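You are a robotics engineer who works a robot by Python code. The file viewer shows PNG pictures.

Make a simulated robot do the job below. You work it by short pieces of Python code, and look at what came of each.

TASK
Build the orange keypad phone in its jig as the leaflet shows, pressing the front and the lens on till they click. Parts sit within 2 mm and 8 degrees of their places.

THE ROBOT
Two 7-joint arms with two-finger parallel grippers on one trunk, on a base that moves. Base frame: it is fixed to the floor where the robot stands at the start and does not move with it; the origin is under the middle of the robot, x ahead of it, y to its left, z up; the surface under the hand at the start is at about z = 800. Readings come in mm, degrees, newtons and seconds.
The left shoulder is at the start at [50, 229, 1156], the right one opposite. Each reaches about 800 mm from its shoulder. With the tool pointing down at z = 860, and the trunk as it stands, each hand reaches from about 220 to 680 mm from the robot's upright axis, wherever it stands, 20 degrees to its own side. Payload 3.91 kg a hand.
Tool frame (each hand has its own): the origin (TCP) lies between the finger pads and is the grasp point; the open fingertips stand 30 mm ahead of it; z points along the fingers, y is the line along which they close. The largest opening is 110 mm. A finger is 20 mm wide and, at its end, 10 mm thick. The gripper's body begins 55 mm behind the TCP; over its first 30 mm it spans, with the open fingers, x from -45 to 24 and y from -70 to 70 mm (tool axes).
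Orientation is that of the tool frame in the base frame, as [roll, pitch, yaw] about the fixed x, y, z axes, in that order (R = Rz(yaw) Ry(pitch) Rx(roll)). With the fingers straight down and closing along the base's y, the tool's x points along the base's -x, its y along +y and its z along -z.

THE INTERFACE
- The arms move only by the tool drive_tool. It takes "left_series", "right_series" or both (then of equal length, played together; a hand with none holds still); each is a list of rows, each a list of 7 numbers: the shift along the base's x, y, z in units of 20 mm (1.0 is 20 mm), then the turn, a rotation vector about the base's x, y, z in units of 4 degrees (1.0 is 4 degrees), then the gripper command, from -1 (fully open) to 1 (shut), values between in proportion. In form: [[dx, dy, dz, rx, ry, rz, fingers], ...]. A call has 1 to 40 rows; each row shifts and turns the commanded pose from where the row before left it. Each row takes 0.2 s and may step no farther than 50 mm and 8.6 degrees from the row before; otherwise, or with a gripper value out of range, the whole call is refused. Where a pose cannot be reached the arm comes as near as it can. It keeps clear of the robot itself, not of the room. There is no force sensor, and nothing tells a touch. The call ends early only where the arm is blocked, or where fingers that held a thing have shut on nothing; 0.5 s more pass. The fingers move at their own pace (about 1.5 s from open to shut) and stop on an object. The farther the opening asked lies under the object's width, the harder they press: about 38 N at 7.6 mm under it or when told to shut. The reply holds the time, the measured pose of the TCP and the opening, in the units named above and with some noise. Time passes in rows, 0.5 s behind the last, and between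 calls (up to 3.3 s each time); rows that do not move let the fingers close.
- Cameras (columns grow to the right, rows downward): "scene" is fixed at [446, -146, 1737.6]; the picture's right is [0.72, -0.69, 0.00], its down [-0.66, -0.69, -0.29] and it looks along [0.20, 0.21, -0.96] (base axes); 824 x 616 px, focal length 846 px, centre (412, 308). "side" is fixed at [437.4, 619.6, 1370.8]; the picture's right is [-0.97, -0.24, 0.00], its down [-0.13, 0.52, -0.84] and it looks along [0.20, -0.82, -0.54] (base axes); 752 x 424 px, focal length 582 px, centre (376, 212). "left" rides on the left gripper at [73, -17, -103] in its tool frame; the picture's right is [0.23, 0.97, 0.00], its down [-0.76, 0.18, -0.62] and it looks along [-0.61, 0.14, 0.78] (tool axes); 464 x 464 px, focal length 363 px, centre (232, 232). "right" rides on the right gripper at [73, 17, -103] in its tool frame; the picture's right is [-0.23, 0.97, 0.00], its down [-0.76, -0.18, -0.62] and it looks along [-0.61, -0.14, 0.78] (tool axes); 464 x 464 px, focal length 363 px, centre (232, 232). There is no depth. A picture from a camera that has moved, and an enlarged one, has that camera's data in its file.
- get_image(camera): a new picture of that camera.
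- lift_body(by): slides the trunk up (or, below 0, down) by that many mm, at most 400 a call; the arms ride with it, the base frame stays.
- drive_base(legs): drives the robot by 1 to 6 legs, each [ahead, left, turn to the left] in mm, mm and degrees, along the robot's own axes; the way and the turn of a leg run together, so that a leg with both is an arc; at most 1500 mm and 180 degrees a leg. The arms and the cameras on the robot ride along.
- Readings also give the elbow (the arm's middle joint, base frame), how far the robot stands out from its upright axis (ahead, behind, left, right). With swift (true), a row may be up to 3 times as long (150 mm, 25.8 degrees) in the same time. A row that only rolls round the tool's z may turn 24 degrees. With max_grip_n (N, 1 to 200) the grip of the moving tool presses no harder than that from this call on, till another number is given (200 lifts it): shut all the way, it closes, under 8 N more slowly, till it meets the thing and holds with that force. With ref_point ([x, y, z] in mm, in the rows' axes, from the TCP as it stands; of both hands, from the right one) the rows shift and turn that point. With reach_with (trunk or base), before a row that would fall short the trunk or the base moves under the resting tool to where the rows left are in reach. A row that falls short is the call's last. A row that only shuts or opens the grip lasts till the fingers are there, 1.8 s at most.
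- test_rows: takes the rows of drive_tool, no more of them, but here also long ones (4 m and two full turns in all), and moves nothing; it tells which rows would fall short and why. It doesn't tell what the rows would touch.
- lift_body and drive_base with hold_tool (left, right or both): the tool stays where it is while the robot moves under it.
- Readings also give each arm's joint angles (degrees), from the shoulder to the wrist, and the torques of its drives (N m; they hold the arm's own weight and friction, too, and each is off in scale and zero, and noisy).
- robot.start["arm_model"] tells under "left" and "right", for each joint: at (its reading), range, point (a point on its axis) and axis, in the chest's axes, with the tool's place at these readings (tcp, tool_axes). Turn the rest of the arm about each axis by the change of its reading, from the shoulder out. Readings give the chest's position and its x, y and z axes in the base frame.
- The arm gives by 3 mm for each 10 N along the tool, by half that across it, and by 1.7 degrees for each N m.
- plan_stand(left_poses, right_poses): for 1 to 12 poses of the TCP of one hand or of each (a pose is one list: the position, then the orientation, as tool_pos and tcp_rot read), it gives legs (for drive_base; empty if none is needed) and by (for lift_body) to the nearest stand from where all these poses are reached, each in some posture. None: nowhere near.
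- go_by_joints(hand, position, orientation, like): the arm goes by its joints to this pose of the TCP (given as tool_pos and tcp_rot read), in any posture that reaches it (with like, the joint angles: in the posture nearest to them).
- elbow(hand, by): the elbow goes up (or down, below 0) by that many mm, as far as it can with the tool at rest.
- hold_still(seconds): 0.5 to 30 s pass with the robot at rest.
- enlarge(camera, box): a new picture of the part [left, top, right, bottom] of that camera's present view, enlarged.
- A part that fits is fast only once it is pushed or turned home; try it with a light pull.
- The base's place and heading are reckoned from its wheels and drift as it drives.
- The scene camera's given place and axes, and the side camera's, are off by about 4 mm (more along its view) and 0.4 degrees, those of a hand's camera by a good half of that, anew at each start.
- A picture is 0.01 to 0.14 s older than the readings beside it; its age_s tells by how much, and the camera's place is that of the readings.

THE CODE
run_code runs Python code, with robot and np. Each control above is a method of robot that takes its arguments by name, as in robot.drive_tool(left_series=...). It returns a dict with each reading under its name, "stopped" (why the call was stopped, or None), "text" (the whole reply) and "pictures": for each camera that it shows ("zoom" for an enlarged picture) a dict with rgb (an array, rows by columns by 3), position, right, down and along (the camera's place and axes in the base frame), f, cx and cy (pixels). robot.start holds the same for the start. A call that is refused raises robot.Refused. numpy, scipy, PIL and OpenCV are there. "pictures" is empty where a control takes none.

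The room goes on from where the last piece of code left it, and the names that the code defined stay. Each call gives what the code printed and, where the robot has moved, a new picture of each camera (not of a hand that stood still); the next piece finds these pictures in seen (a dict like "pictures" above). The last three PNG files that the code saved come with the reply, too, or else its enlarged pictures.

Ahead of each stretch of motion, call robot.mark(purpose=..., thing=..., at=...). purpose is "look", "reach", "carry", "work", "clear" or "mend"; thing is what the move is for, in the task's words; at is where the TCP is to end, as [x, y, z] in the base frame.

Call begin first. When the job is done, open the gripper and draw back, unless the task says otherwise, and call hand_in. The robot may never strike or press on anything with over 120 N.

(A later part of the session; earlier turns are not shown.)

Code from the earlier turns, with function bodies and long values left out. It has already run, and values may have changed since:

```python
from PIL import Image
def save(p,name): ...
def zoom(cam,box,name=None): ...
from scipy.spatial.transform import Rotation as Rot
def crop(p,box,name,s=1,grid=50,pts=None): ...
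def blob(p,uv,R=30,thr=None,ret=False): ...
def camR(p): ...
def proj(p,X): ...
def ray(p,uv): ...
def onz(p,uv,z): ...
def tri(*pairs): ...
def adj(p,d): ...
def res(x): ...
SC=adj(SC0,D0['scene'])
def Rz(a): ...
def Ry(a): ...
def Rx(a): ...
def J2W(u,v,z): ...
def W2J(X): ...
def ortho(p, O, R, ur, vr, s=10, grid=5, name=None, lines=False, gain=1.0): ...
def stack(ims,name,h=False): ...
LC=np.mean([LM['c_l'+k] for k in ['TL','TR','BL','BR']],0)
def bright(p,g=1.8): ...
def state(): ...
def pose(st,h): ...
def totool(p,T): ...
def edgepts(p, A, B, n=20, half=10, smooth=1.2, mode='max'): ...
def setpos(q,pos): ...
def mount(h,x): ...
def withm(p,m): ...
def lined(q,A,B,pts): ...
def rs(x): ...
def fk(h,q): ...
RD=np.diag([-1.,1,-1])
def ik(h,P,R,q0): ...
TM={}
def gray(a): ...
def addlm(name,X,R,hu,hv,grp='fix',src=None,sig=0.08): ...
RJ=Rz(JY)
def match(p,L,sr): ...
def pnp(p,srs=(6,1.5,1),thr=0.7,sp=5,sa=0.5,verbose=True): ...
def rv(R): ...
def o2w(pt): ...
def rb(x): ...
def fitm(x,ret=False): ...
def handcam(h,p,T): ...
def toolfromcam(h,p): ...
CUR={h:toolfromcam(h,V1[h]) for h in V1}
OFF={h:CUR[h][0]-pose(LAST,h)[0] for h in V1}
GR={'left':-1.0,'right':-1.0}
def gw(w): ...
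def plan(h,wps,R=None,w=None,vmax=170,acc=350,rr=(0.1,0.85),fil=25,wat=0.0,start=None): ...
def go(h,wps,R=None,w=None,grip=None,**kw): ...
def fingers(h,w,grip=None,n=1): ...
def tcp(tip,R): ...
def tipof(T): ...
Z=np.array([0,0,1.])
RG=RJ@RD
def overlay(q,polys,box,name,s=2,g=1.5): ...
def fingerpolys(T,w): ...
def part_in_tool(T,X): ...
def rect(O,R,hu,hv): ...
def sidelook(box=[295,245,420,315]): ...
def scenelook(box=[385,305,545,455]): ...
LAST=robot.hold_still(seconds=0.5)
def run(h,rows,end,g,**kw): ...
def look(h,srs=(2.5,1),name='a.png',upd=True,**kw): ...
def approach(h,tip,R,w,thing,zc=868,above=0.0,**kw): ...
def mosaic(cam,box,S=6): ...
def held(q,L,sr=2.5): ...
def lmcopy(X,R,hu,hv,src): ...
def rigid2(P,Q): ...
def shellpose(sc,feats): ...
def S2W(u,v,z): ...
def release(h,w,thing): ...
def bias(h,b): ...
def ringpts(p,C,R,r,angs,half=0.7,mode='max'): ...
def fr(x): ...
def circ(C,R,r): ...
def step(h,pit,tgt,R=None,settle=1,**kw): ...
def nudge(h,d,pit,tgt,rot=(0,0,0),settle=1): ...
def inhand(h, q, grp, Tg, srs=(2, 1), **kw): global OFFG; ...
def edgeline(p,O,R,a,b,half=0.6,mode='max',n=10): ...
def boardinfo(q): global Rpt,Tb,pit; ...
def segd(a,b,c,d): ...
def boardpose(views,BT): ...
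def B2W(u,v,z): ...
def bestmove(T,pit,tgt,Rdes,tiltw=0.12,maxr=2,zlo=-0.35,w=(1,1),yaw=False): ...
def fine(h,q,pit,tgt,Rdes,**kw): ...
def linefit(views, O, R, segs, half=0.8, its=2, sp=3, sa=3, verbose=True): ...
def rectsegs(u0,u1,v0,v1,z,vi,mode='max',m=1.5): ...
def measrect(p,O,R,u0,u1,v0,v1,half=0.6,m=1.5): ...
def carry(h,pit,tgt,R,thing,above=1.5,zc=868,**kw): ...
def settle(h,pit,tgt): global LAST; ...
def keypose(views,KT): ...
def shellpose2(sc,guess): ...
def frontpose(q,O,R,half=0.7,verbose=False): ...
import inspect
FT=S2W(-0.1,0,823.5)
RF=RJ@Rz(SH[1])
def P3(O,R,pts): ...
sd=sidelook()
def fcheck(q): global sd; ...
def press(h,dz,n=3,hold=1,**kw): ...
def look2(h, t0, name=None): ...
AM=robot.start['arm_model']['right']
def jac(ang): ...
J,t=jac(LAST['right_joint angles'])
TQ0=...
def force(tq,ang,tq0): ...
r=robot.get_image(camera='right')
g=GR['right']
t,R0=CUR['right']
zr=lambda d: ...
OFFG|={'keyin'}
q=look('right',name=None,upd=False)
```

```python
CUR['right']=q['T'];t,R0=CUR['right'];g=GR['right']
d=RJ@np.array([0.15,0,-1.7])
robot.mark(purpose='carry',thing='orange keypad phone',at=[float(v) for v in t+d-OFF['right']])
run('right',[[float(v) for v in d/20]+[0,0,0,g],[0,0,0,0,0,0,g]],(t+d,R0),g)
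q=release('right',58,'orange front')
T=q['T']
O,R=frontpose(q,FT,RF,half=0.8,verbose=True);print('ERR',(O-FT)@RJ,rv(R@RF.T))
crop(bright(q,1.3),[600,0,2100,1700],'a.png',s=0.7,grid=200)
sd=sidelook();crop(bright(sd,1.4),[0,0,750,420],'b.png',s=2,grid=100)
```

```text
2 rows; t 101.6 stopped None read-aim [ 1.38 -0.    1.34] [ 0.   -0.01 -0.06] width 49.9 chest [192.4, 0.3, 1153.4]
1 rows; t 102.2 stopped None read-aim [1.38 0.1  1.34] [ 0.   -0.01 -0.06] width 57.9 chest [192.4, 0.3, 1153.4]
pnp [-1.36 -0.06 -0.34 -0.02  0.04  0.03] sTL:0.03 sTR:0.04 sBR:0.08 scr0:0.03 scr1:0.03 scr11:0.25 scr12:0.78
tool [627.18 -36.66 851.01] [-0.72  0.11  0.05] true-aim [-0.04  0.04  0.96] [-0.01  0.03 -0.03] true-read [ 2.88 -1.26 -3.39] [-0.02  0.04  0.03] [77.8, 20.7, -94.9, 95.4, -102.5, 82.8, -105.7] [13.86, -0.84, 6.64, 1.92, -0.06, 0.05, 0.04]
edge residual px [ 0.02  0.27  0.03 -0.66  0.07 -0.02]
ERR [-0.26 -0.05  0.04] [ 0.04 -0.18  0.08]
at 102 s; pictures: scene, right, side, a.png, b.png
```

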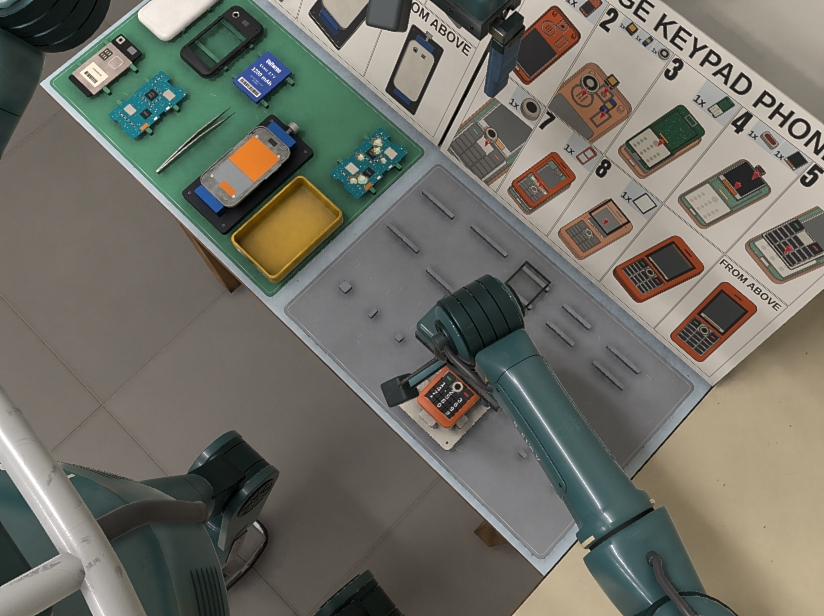

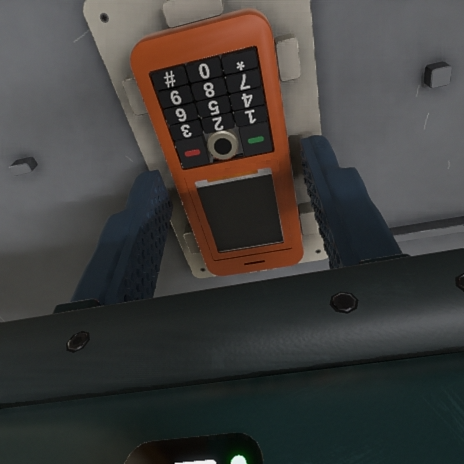

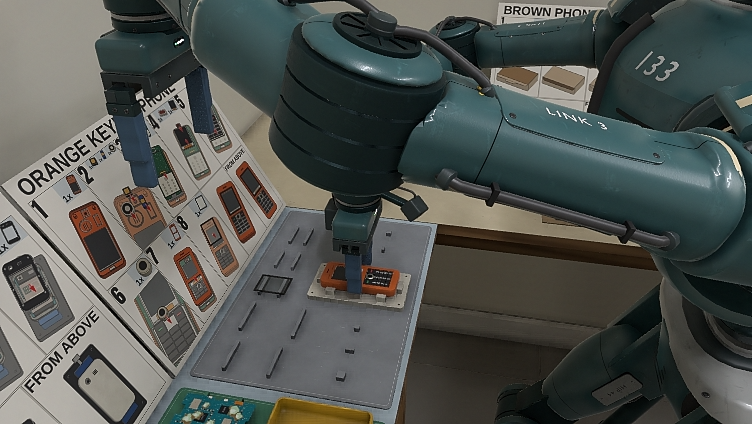

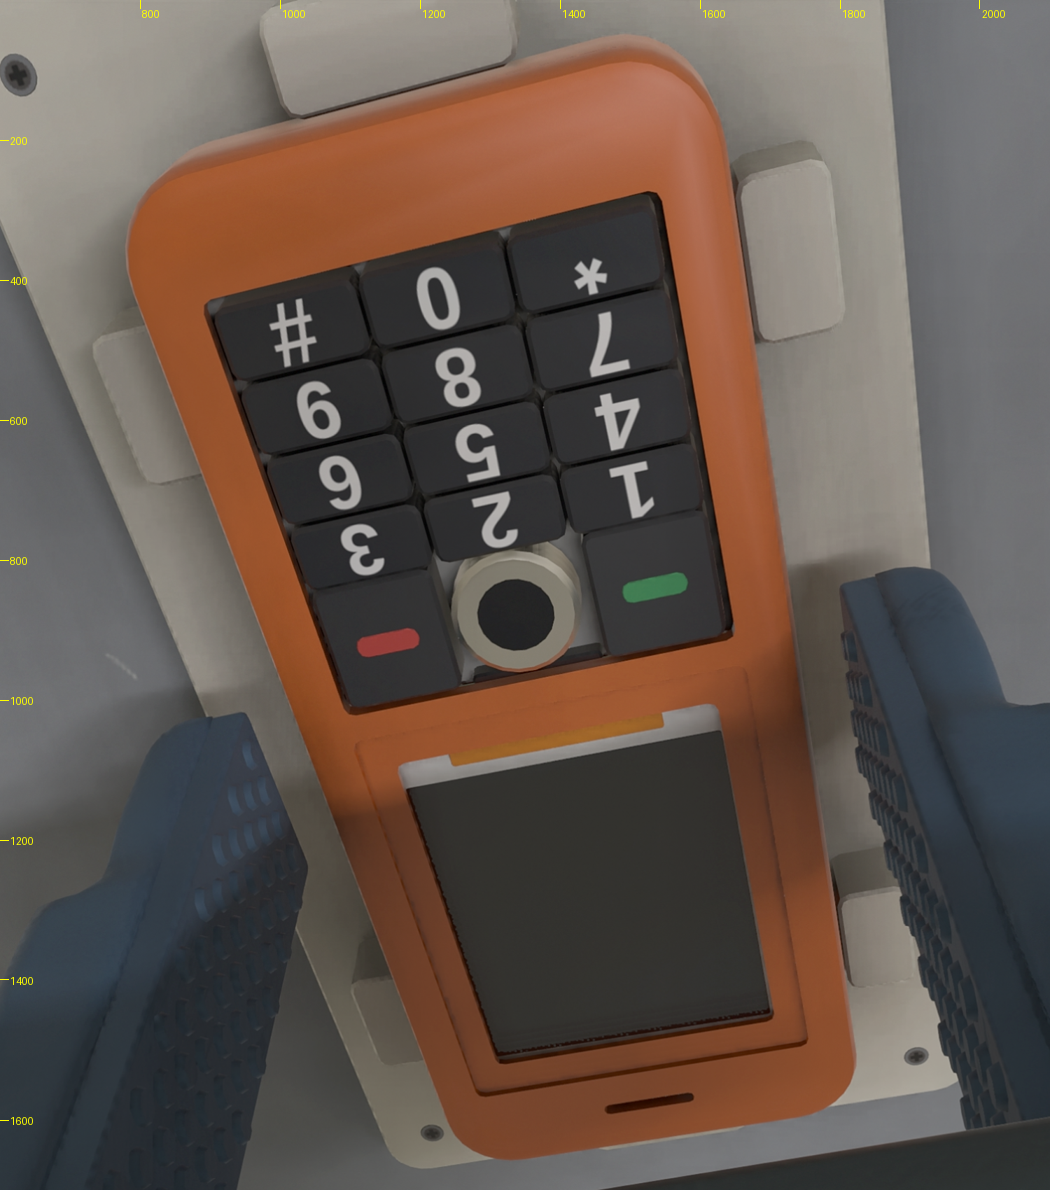

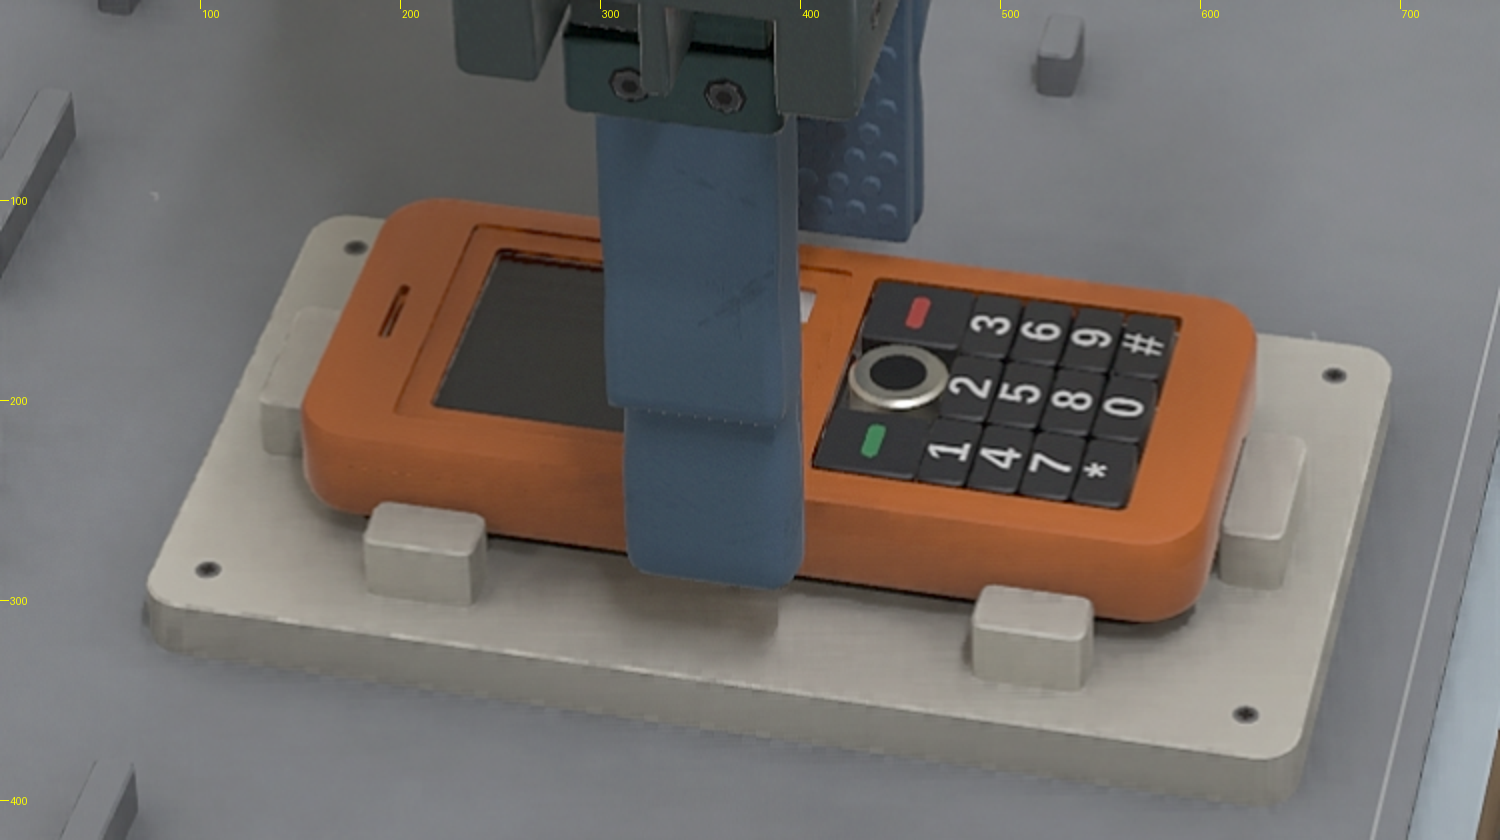

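```python
QFR=q;SDFR=sd;FO,FR=O,R
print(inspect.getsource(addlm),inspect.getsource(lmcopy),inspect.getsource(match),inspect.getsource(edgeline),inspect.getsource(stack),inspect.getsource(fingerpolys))
FRz=RJ@Rz(rv(FR@RJ.T)[2])
a=ortho(q,FO,FRz,(-12,58),(-27,27),s=12,gain=1.5);b=ortho(sd,FO,FRz,(-12,58),(-27,27),s=12,gain=1.5)
im=Image.new('RGB',(a.size[0]*2,a.size[1]));im.paste(a,(0,0));im.paste(b,(a.size[0],0));im.save('a.png')
lf=mosaic('scene',[545,150,770,365]);crop(lf,[0,0,1350,1290],'b.png',s=1,grid=2000)
a=ortho(SC,LC,RJ,(-32,32),(-28,28),s=12,gain=1.5);sd2=sidelook([240,255,330,315]);b=ortho(sd2,LC,RJ,(-32,32),(-28,28),s=12,gain=1.5)
im=Image.new('RGB',(a.size[0]*2,a.size[1]));im.paste(a,(0,0));im.paste(b,(a.size[0],0));im.save('c.png')
```

```text
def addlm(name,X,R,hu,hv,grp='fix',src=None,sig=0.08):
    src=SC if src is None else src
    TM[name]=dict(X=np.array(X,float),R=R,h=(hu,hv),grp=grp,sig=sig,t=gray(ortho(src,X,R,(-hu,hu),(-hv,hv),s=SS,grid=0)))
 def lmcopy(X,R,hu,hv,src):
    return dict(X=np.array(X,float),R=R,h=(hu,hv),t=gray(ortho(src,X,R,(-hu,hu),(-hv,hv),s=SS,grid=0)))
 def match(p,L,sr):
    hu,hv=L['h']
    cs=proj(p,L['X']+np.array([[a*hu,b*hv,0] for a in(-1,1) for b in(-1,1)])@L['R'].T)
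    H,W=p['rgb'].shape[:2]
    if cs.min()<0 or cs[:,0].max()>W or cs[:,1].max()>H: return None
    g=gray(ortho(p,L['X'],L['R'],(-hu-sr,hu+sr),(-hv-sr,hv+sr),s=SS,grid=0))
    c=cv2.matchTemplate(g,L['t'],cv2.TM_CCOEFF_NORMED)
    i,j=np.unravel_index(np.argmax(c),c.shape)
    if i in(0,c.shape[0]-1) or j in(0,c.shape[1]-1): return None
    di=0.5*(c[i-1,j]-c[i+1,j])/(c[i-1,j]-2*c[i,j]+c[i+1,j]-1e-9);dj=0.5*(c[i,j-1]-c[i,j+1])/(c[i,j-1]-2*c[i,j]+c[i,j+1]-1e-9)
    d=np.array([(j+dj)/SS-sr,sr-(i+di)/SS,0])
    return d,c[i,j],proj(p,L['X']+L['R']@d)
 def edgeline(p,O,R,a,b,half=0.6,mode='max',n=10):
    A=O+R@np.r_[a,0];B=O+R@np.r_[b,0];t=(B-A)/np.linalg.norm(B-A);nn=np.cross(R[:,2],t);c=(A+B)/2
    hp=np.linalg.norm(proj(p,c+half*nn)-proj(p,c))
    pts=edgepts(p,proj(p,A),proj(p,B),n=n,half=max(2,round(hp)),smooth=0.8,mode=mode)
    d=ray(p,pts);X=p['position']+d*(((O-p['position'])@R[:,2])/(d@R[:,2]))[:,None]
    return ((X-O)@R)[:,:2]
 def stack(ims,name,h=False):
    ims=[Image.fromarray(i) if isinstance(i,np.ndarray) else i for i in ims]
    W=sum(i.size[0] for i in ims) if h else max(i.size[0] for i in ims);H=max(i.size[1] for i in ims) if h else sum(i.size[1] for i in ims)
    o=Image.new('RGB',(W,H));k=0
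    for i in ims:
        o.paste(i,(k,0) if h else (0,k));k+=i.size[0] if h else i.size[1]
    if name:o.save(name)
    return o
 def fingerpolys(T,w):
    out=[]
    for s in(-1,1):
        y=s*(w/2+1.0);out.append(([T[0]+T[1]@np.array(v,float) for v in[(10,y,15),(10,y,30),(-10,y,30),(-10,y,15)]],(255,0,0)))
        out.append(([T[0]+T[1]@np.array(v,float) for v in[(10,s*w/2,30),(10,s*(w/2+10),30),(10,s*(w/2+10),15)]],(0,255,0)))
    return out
at 102 s; pictures: a.png, b.png, c.png
```

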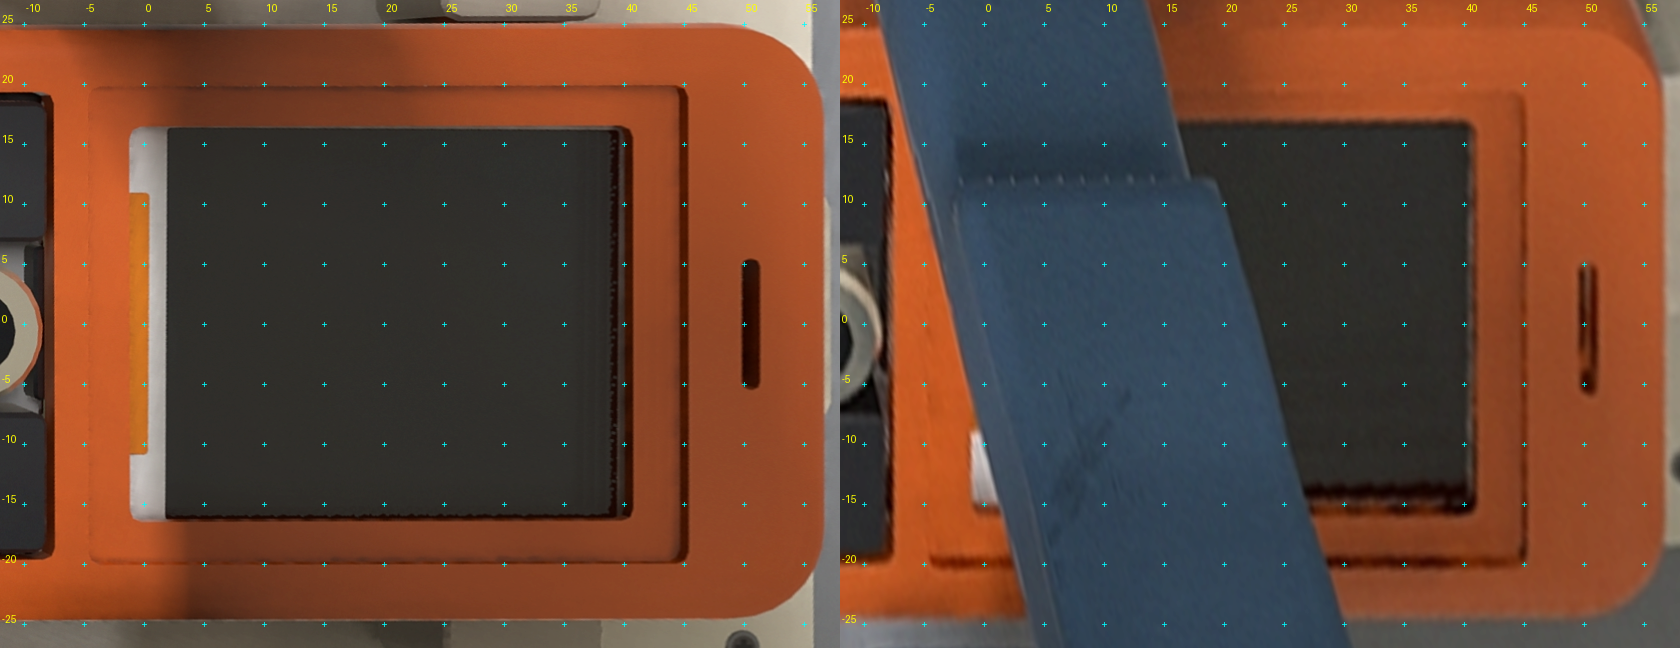

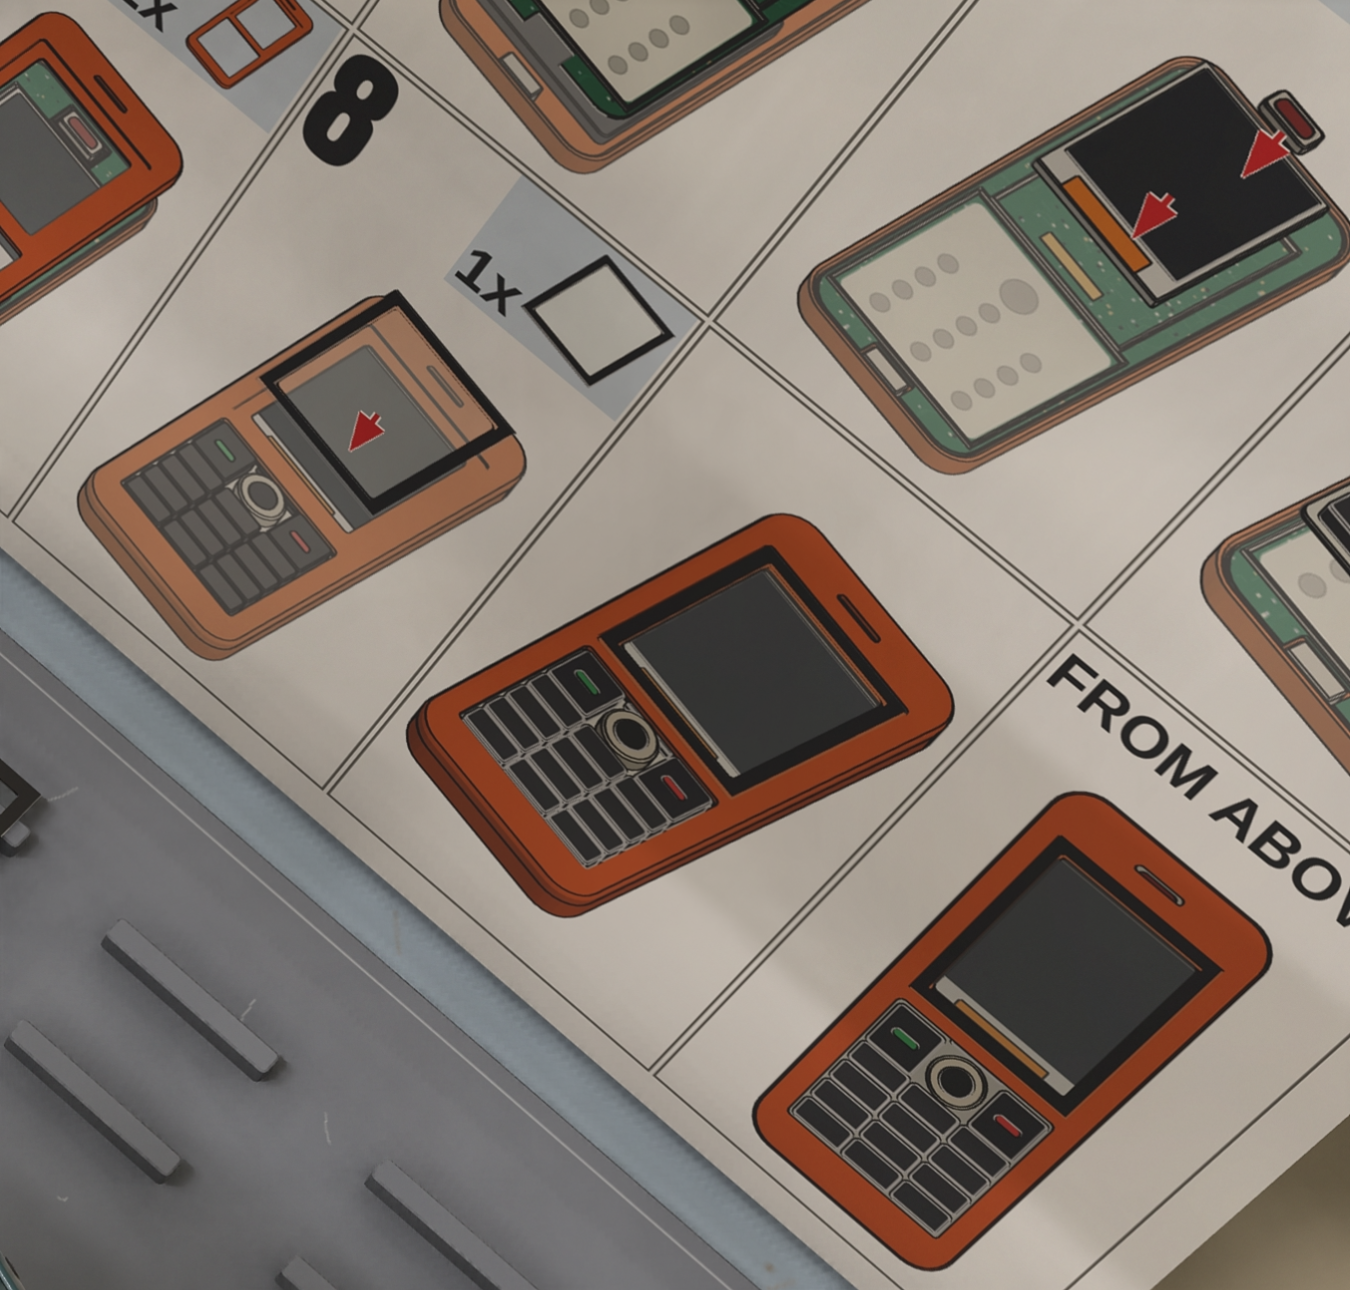

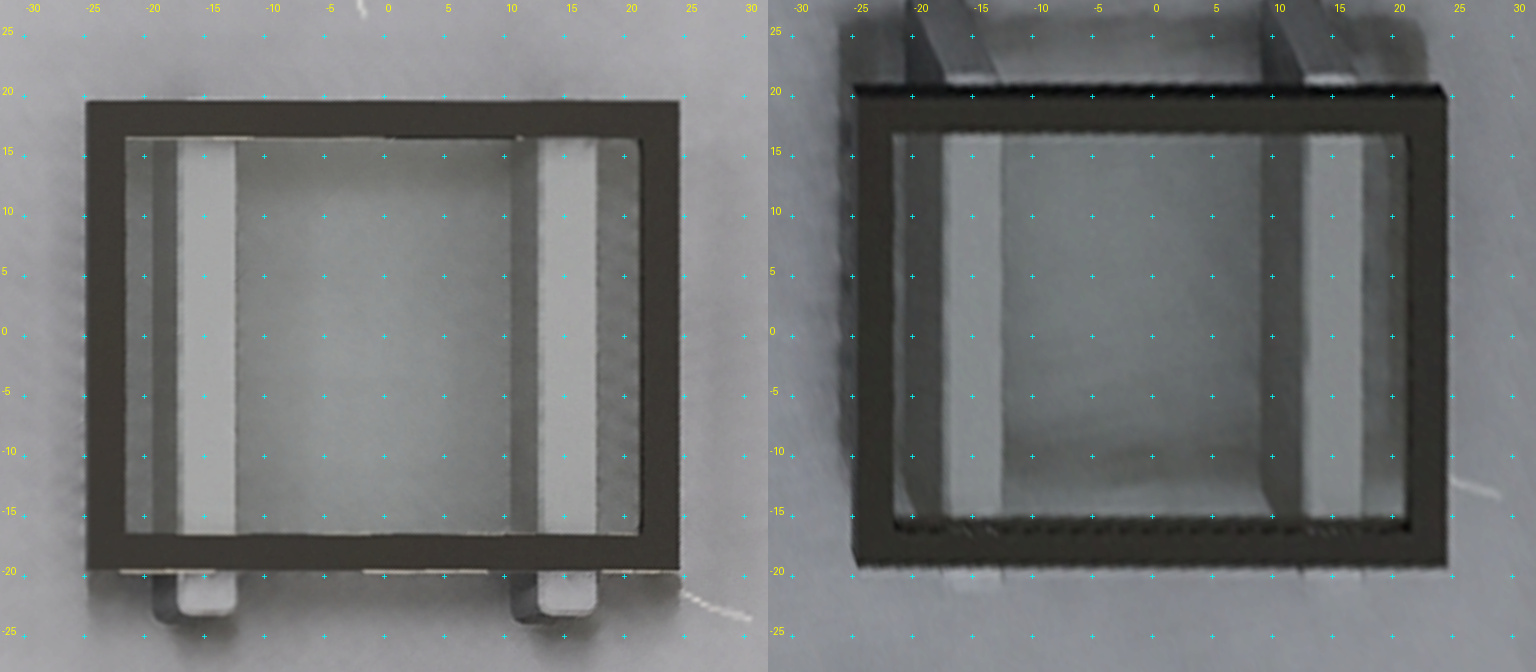

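```python
for k,L in TM.items():
    if L['grp']=='keyin':
        m=match(QFR,L,1.5);print(k,m[0],round(float(m[1]),2));L['X']=L['X']+L['R']@m[0]
addlm('fslot',FO+FRz@[50.45,0,0],FRz,3,7.5,grp='keyin',src=QFR,sig=0.12)
OFFG-={'keyin'}
CUR['right']=q['T']
LTIP=LC-0.9*Z
q=approach('right',LTIP,RG,48,'lens',zc=872,above=1.2,wat=0.3)
```

```text
ikG [-0.52 -0.09  0.  ] 0.99
ikR [-0.42 -0.06  0.  ] 0.99
ik0 [-0.52 -0.13  0.  ] 0.99
ik1 [-0.48 -0.12  0.  ] 0.99
ik2 [-0.42 -0.13  0.  ] 0.99
ik3 [-0.53 -0.18  0.  ] 0.99
ik4 [-0.47 -0.19  0.  ] 0.98
ik5 [-0.41 -0.19  0.  ] 0.98
10 rows; t 104.6 stopped None read-aim [ 0.27 -0.93 -0.12] [ 0.01 -0.2  -0.18] width 48.0 chest [192.4, 0.3, 1153.4]
pnp [ 0.46  0.27 -0.27  0.02 -0.01  0.02] sTR:0.01 scr23:0.03
tool [755.67  -6.17 836.83] [ 0.03 -0.21 -0.16] true-aim [ 0.74 -0.61 -0.39] [ 0.03 -0.21 -0.16] true-read [ 4.77 -0.87 -3.27] [ 0.02 -0.01  0.02] [77.3, 2.6, -92.5, 51.6, -98.3, 79.6, -131.7] [15.93, -1.68, 5.54, 1.27, -0.07, 0.08, 0.08]
TIP ERR (tool-ish J) [ 0.83 -0.62  0.81]
at 105 s; pictures: scene, right, side, a.png
```

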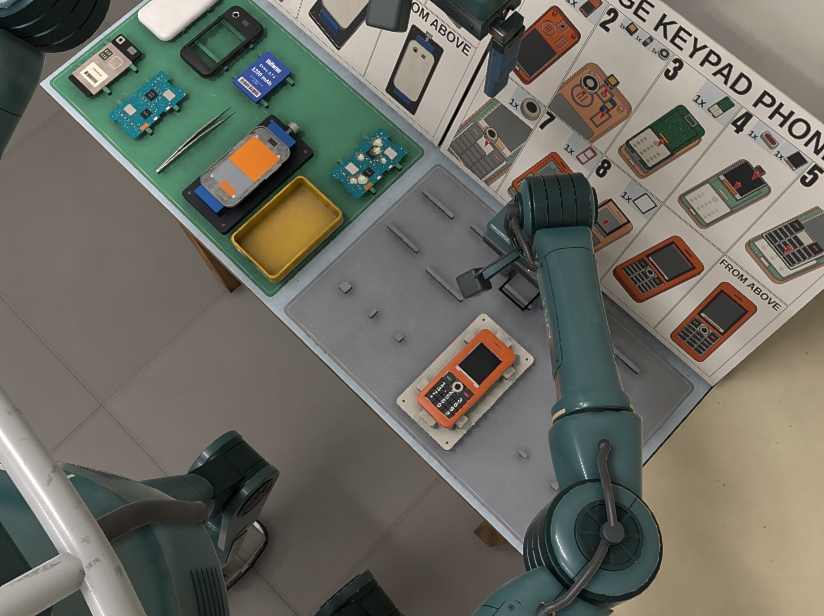

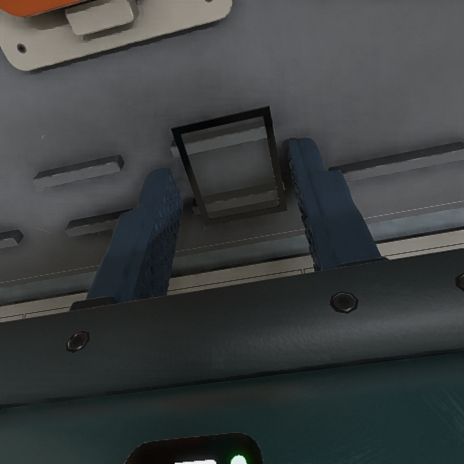

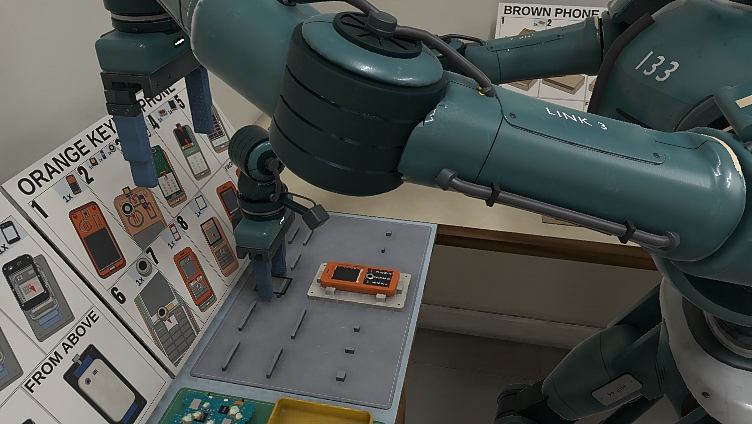

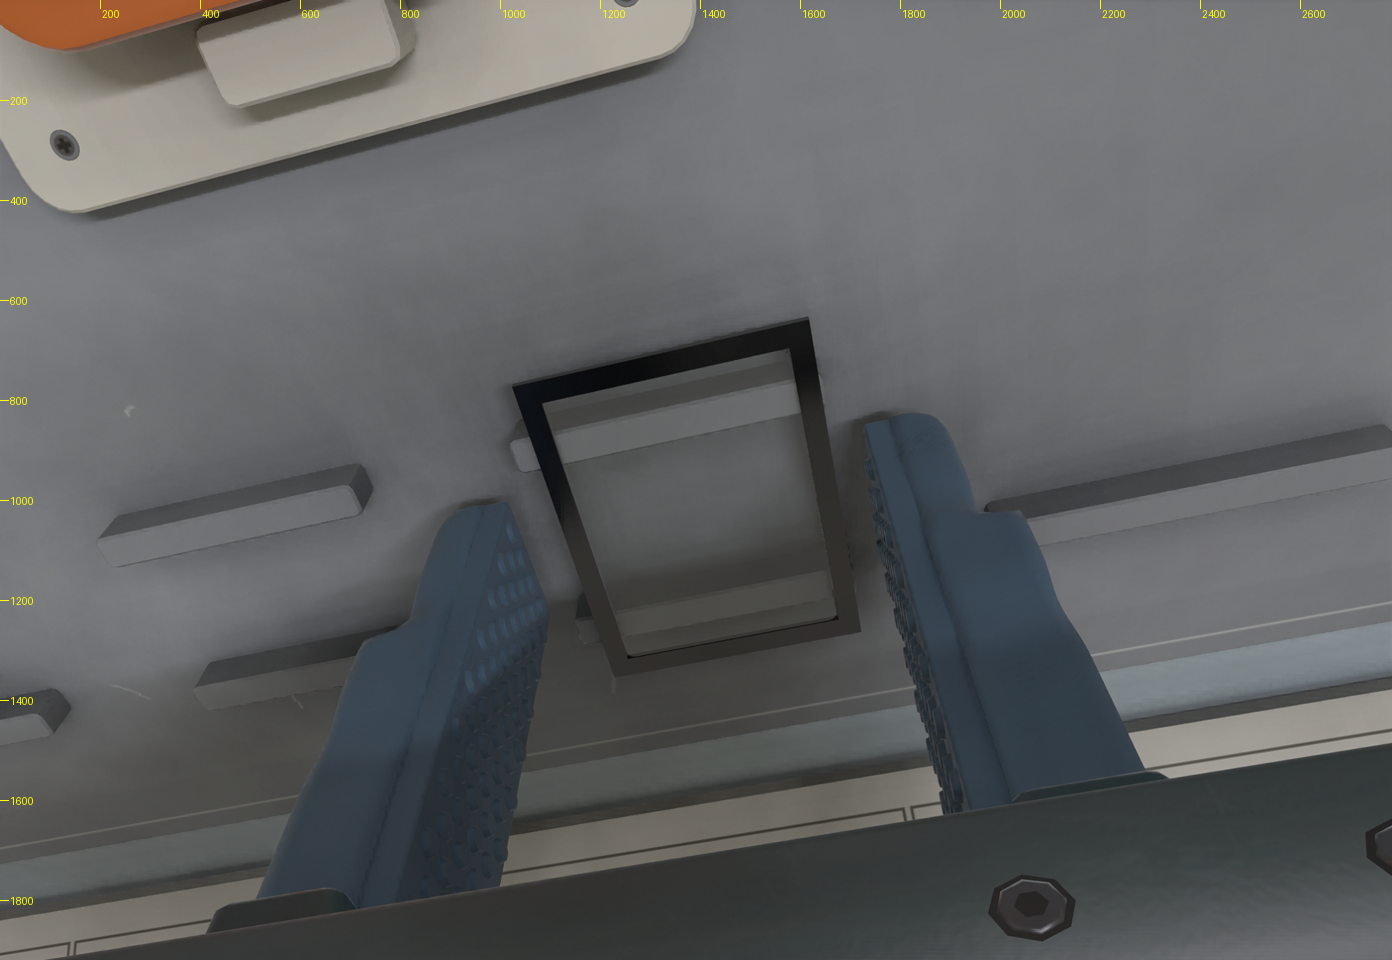

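```python
LSEG=[((24.5,-17,0),(24.5,17,0),'max',[0]),((22,19.5,0),(-22,19.5,0),'max',[0]),((-24.5,17,-1.2),(-24.5,-17,-1.2),'max',[0]),((-10,-19.5,0),(4,-19.5,0),'max',[0]),((-23,-19.5,0),(22,-19.5,0),'max',[0]),((-21.5,-14,0),(-21.5,14,0),'max',[0]),((-19,16.5,0),(19,16.5,0),'max',[0]),((21.5,-14,-1.2),(21.5,14,-1.2),'max',[0])]
O,R=linefit([q],LC,RJ,LSEG[:-1],half=0.8,sa=0.3);T=q['T']
print((O-LC)@RJ,rv(R@RJ.T),'in tool',part_in_tool(T,O),part_in_tool(T,LC))
a=ortho(q,LC,RJ,(-32,32),(-28,28),s=14,gain=1.8,name='a.png')
sc=scenelook();SCF=sc;sd=sidelook();SDF=sd
stack([ortho(sc,FO,FRz,(-60,60),(-27,27),s=12,gain=1.3),ortho(sd,FO,FRz,(-60,60),(-27,27),s=12,gain=1.5)],'b.png')
sd2=sidelook([230,250,320,320]);overlay(sd2,fingerpolys(T,48)+[(P3(LC,RJ,[(-24.5,-19.5,0),(24.5,-19.5,0),(24.5,19.5,0),(-24.5,19.5,0),(-24.5,-19.5,0)]),'cyan')],[60,60,440,400],'c.png',s=3)
```

```text
edge residual px [-0.02  0.08 -6.01 -0.02  0.03  0.02  0.23]
[-0.06  0.07  0.8 ] [ 0.07 -0.02 -0.21] in tool [ 0.89  0.69 29.11] [ 0.83  0.62 29.91]
at 105 s; pictures: a.png, b.png, c.png
```

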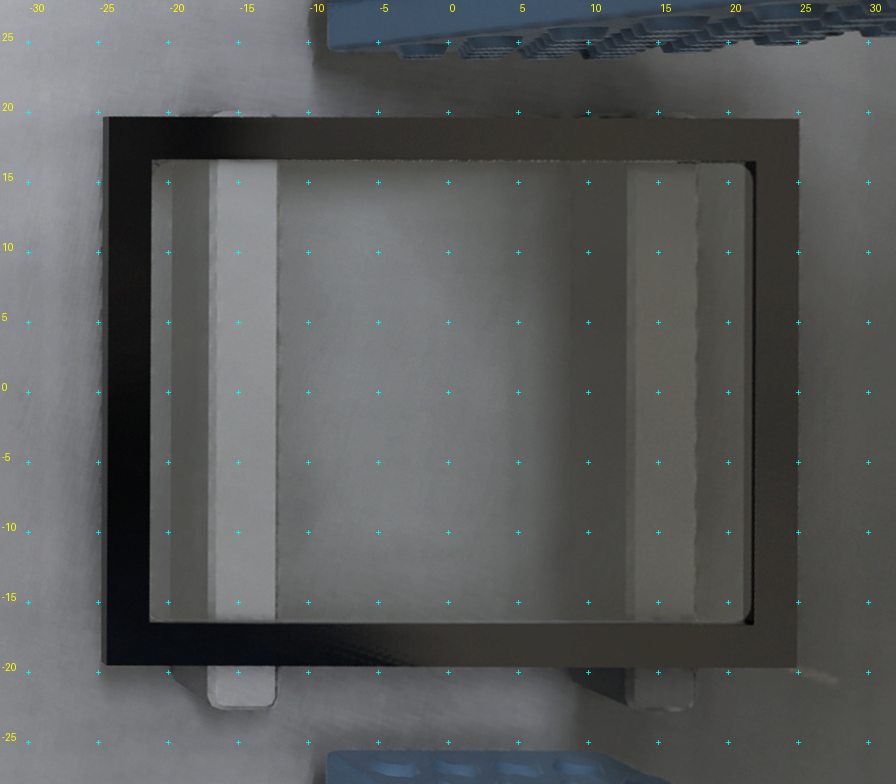

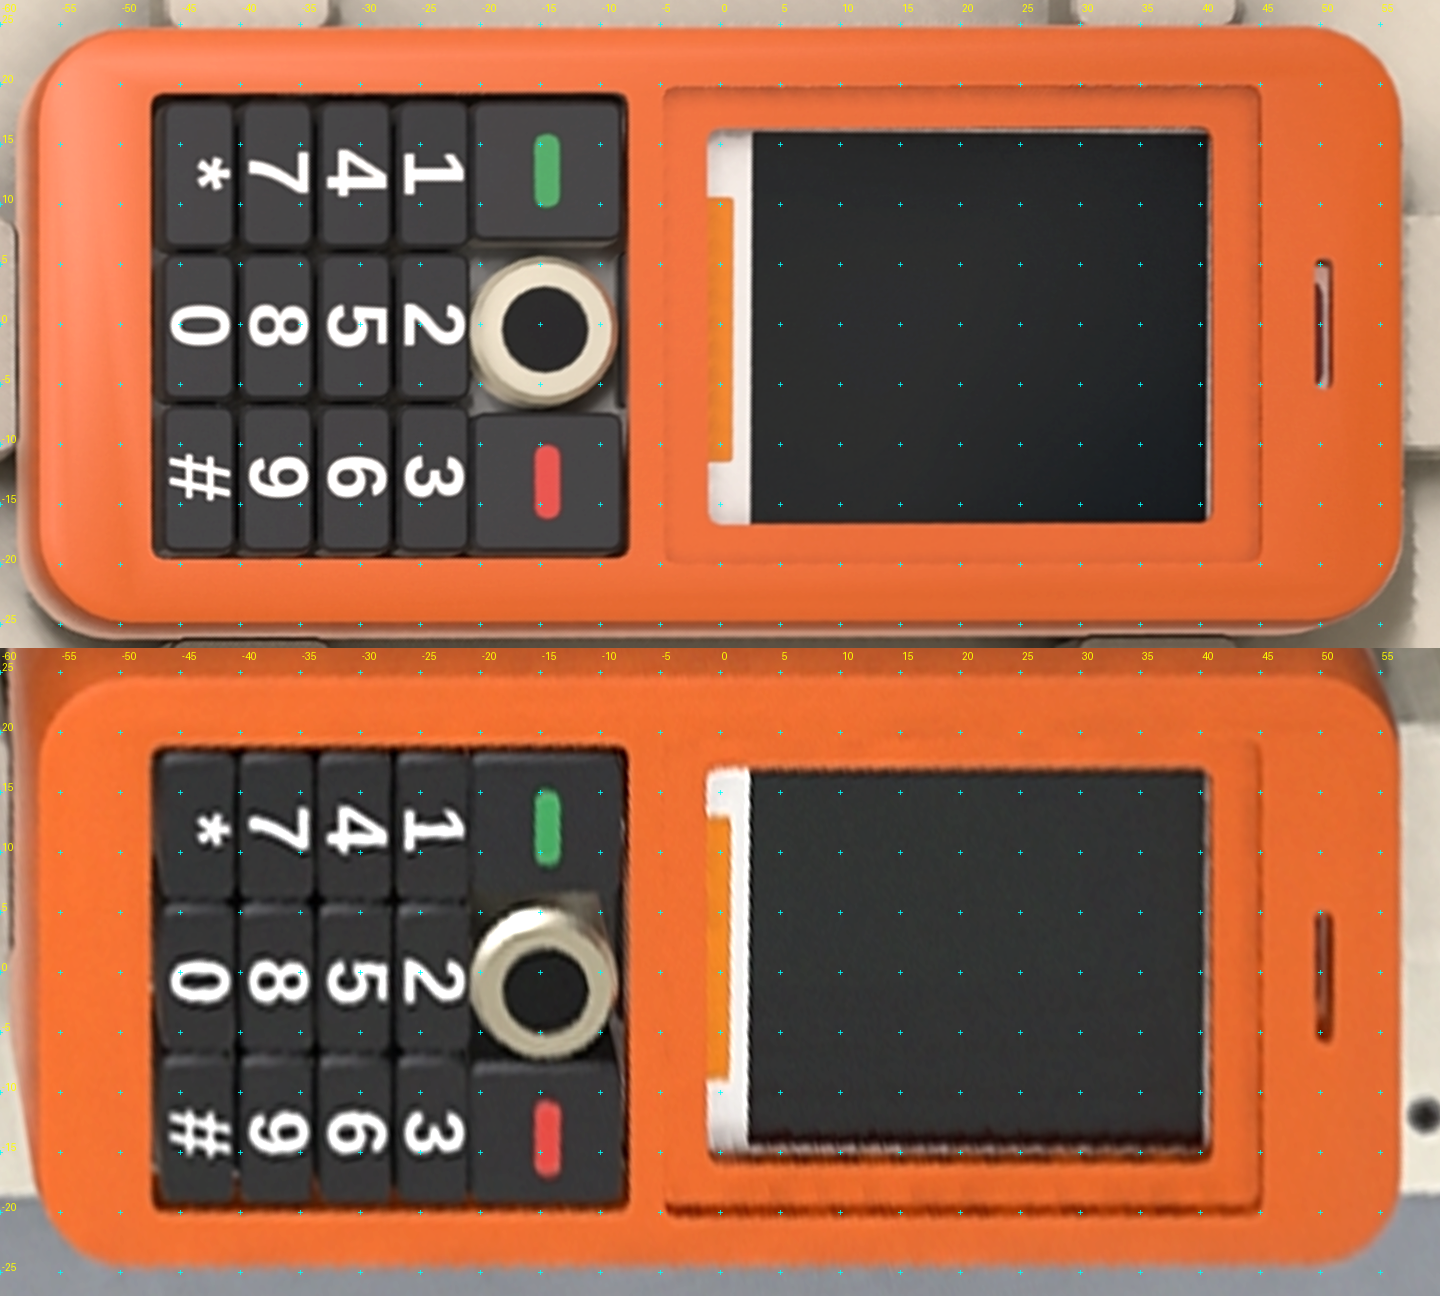

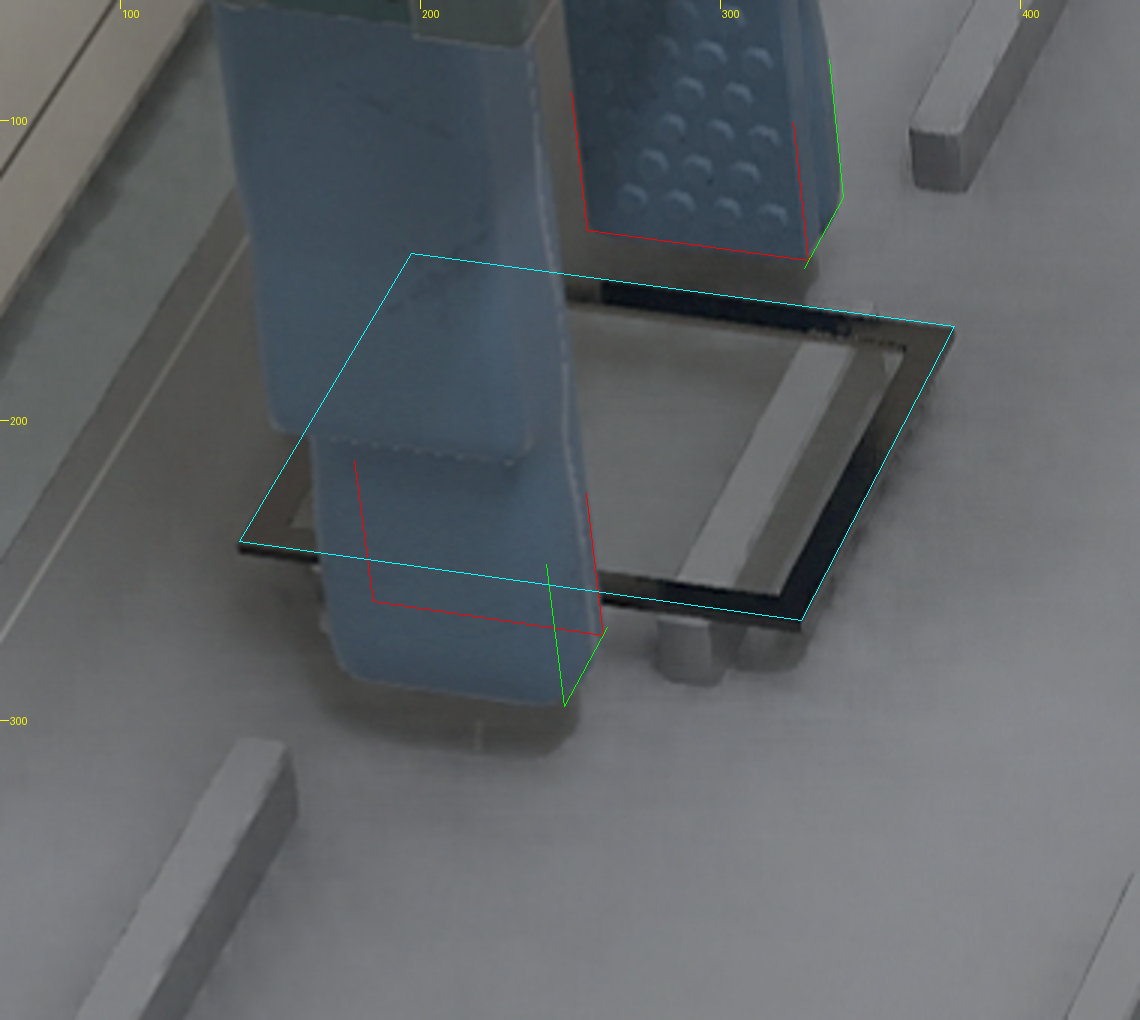

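```python
for nm,p in (('SC',SC),):
    print(nm,'outer',measrect(p,LC,RJ,-24.8,24.5,-19.5,19.5,half=0.7),'inner',measrect(p,LC,RJ,-21.5,21.4,-16.5,16.5,half=0.6))
    for a,b in [((-22,19.5),(22,19.5)),((24.5,-17),(24.5,17)),((-21.5,-15),(-21.5,15)),((-20,-16.5),(20,-16.5))]:
        e=edgeline(p,LC,RJ,a,b,0.6,n=20);i=0 if a[1]==b[1] else 1;pf=np.polyfit(e[:,i],e[:,1-i],1);print(a,b,np.degrees(pf[0]).round(2),pf[1].round(2))
print('hand outer',measrect(q,LC,RJ,-24.3,25,-19.5,19.5,half=0.3),'inner',measrect(q,LC,RJ,-21.25,21.85,-16.5,16.5,half=0.3))
print('recess',measrect(SCF,FO,FRz,-4.65,45.1,-19.85,19.85,half=0.5),'keywin',measrect(SCF,FO,FRz,-47.4,-7.55,-19.45,19.45,half=0.4),'scrwin',measrect(SCF,FO-0.7*Z,FRz,-0.8,41.2,-16.5,16.5,half=0.4))
print('keywin hand',measrect(QFR,FO,FRz,-47.4,-7.55,-19.45,19.45,half=0.3),'scrwin',measrect(QFR,FO-0.7*Z,FRz,-0.8,41.2,-16.5,16.5,half=0.3))
Image.new('RGB',(8,8)).save('a.png')
```

```text
SC outer [-24.85  24.65 -19.45  19.6 ] inner [-21.5   21.25 -16.55  16.52]
(-22, 19.5) (22, 19.5) -0.01 19.61
(24.5, -17) (24.5, 17) 0.0 24.65
(-21.5, -15) (-21.5, 15) -0.04 -21.51
(-20, -16.5) (20, -16.5) -0.06 -16.55
hand outer [-24.29  25.02 -19.62  19.63] inner [-21.26  21.72 -16.52  16.58]
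recess [ -4.74  45.24 -19.99  19.9 ] keywin [-47.45  -7.6  -19.59  19.31] scrwin [ -0.85  41.15 -16.55  16.43]
keywin hand [-47.43  -7.48 -19.68  19.26] scrwin [ -0.8   41.36 -16.59  16.33]
at 105 s; pictures: a.png
```

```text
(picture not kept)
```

```python
LC0=LC.copy();LC=LC0+RJ@[0.08,0.1,0]
k=1/1.002;ou,ov,iu,iv=24.655*k,19.62*k,21.49*k,16.55*k
LSEG=rectsegs(-ou,ou,-ov,ov,0,[0],m=2)+rectsegs(-iu,iu,-iv,iv,0,[0],m=2)
def lenspose(q,O,R,half=0.3,sa=0.3,sp=3):
    O,R=linefit([q],O,R,LSEG,half=half,sa=sa,sp=sp);T=q['T']
    print('lens',(O-LC)@RJ,rv(R@RJ.T),'in tool',part_in_tool(T,O),rv(R@(T[1]@RD.T).T));return O,R
O,R=lenspose(q,LC0+RJ@[0.3,0,0],RJ@Rz(-0.2))
QL0=q;OL0=O
# correct this picture's pose by the lens and keep the lens corners as landmarks
dz=np.array([0,0,-0.3]);qq=dict(q);qq['position']=q['position']+dz
for i,(a,b) in enumerate([(-1,-1),(-1,1),(1,-1),(1,1)]): addlm('lc%d'%i,LC+RJ@[a*23,b*18,0],RJ,4,4,grp='lens',src=qq,sig=0.06)
CUR['right']=(q['T'][0]+dz,q['T'][1])
LTIP=LC-0.85*Z
d=(LTIP-tipof(CUR['right']));print(d@RJ)
q=nudge('right',d*[0.9,1,1],np.array([0,0,30.]),LTIP,settle=1)
O,R=lenspose(q,LC,RJ@Rz(-0.15))
```

```text
edge residual px [ 0.25  0.18 -0.23 -0.29 -0.25 -1.31  0.26  1.72]
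lens [ 0.12 -0.07  0.27] [ 0.05 -0.02 -0.19] in tool [ 0.63  0.65 29.64] [ 0.02  0.19 -0.03]
[-0.75  0.72 -0.46]
2 rows; t 105.1 stopped None read-aim [-0.77 -1.22  0.03] [-0.02  0.01 -0.02] width 48.0 chest [192.4, 0.4, 1153.4]
pnp [ 0.85  1.22 -0.52 -0.    0.05  0.03] sTR:0.04 scr23:0.03 lc0:0.03 lc1:0.01 lc2:0.02 lc3:0.01
tool [754.97  -5.45 835.52] [ 0.01 -0.15 -0.15] true-aim [-0.    0.03 -0.55] [-0.02  0.05  0.01] true-read [ 5.07  0.05 -3.58] [-0.    0.05  0.03] [77.2, 2.5, -92.6, 51.6, -98.4, 79.5, -131.5] [15.47, -1.41, 5.0, 1.74, -0.15, 0.16, 0.1]
asked [-0.7   0.7  -0.46] PART ERR (J) [ 0.05  0.02 -0.55] tip z 805.52
edge residual px [ 0.14  0.19 -0.22 -0.19 -0.24 -1.3   0.27  1.69]
lens [ 0.09 -0.07  0.05] [ 0.06  0.02 -0.15] in tool [-0.05 -0.09 28.55] [0.05 0.17 0.  ]
at 105 s; pictures: scene, side, a.png
```

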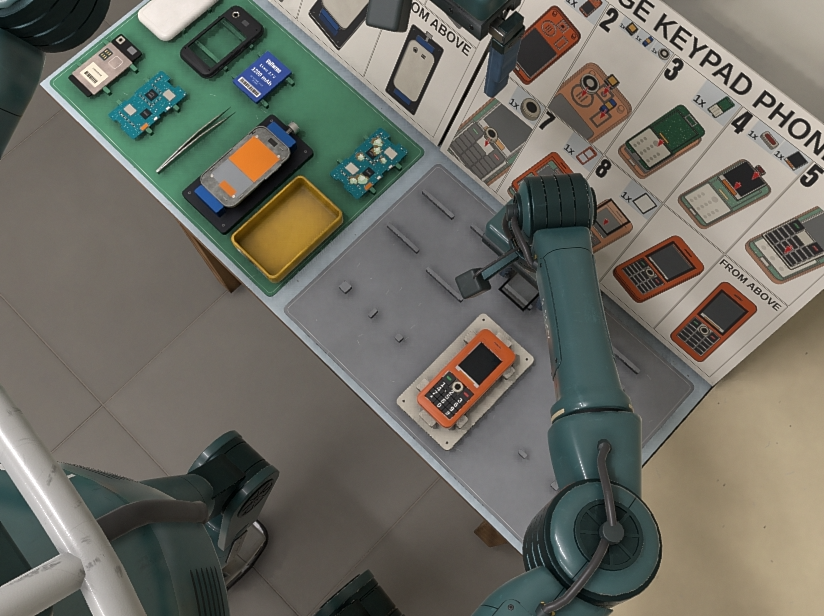

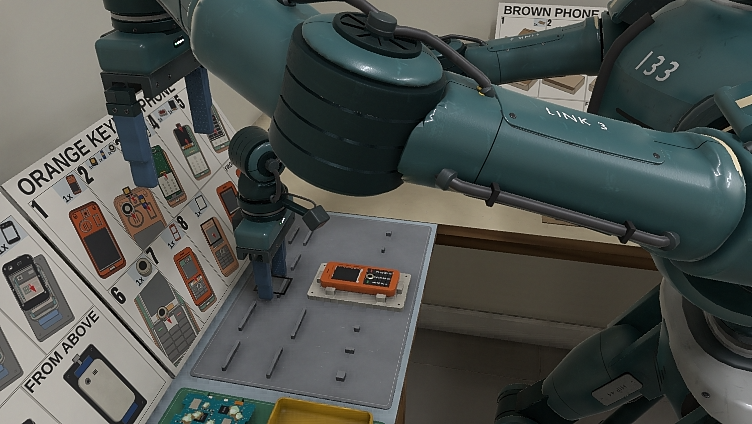

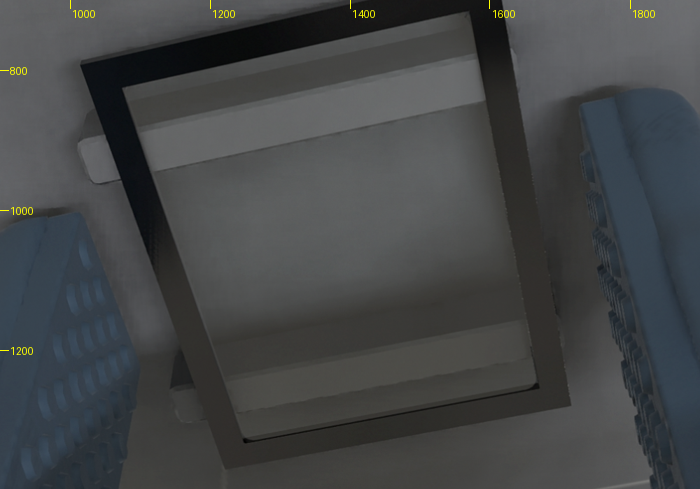

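```python
QL1=q
fingers('right',0,grip=8)
q=look('right',name=None,upd=False)
O,R=lenspose(q,LC,RJ@Rz(-0.15),sa=1.5)
crop(bright(q,1.6),[800,500,2000,1500],'a.png',s=1,grid=200)
sd2=sidelook([230,250,320,320]);overlay(sd2,[(P3(LC,RJ,[(-24.5,-19.5,0),(24.5,-19.5,0),(24.5,19.5,0),(-24.5,19.5,0),(-24.5,-19.5,0)]),'cyan')],[60,60,440,400],'c.png',s=3)
```

```text
1 rows; t 106.3 stopped None read-aim [-0.87 -1.15  0.42] [ 0.   -0.05 -0.03] width 38.3 chest [192.4, 0.3, 1153.4]
pnp [ 0.76  0.84 -0.74  0.05 -0.02  0.06] sTR:0.06 scr23:0.02 lc0:0.05 lc1:0.03 lc2:0.04 lc3:0.00
tool [754.92  -5.59 835.38] [ 0.06 -0.22 -0.12] true-aim [-0.05 -0.13 -0.3 ] [ 0.05 -0.07  0.03] true-read [ 5.12 -0.19 -3.72] [ 0.05 -0.02  0.06] [77.2, 2.5, -92.6, 51.7, -98.4, 79.5, -131.5] [16.31, -1.38, 5.39, 1.21, -0.1, 0.17, 0.12]
edge residual px [-0.    0.2  -0.39 -0.2  -0.06 -1.37  0.25  1.55]
lens [ 0.1  -0.08  0.01] [ 0.08 -0.04 -0.3 ] in tool [-0.08  0.01 28.44] [ 0.02  0.18 -0.17]
at 106 s; pictures: scene, right, side, a.png, c.png
```

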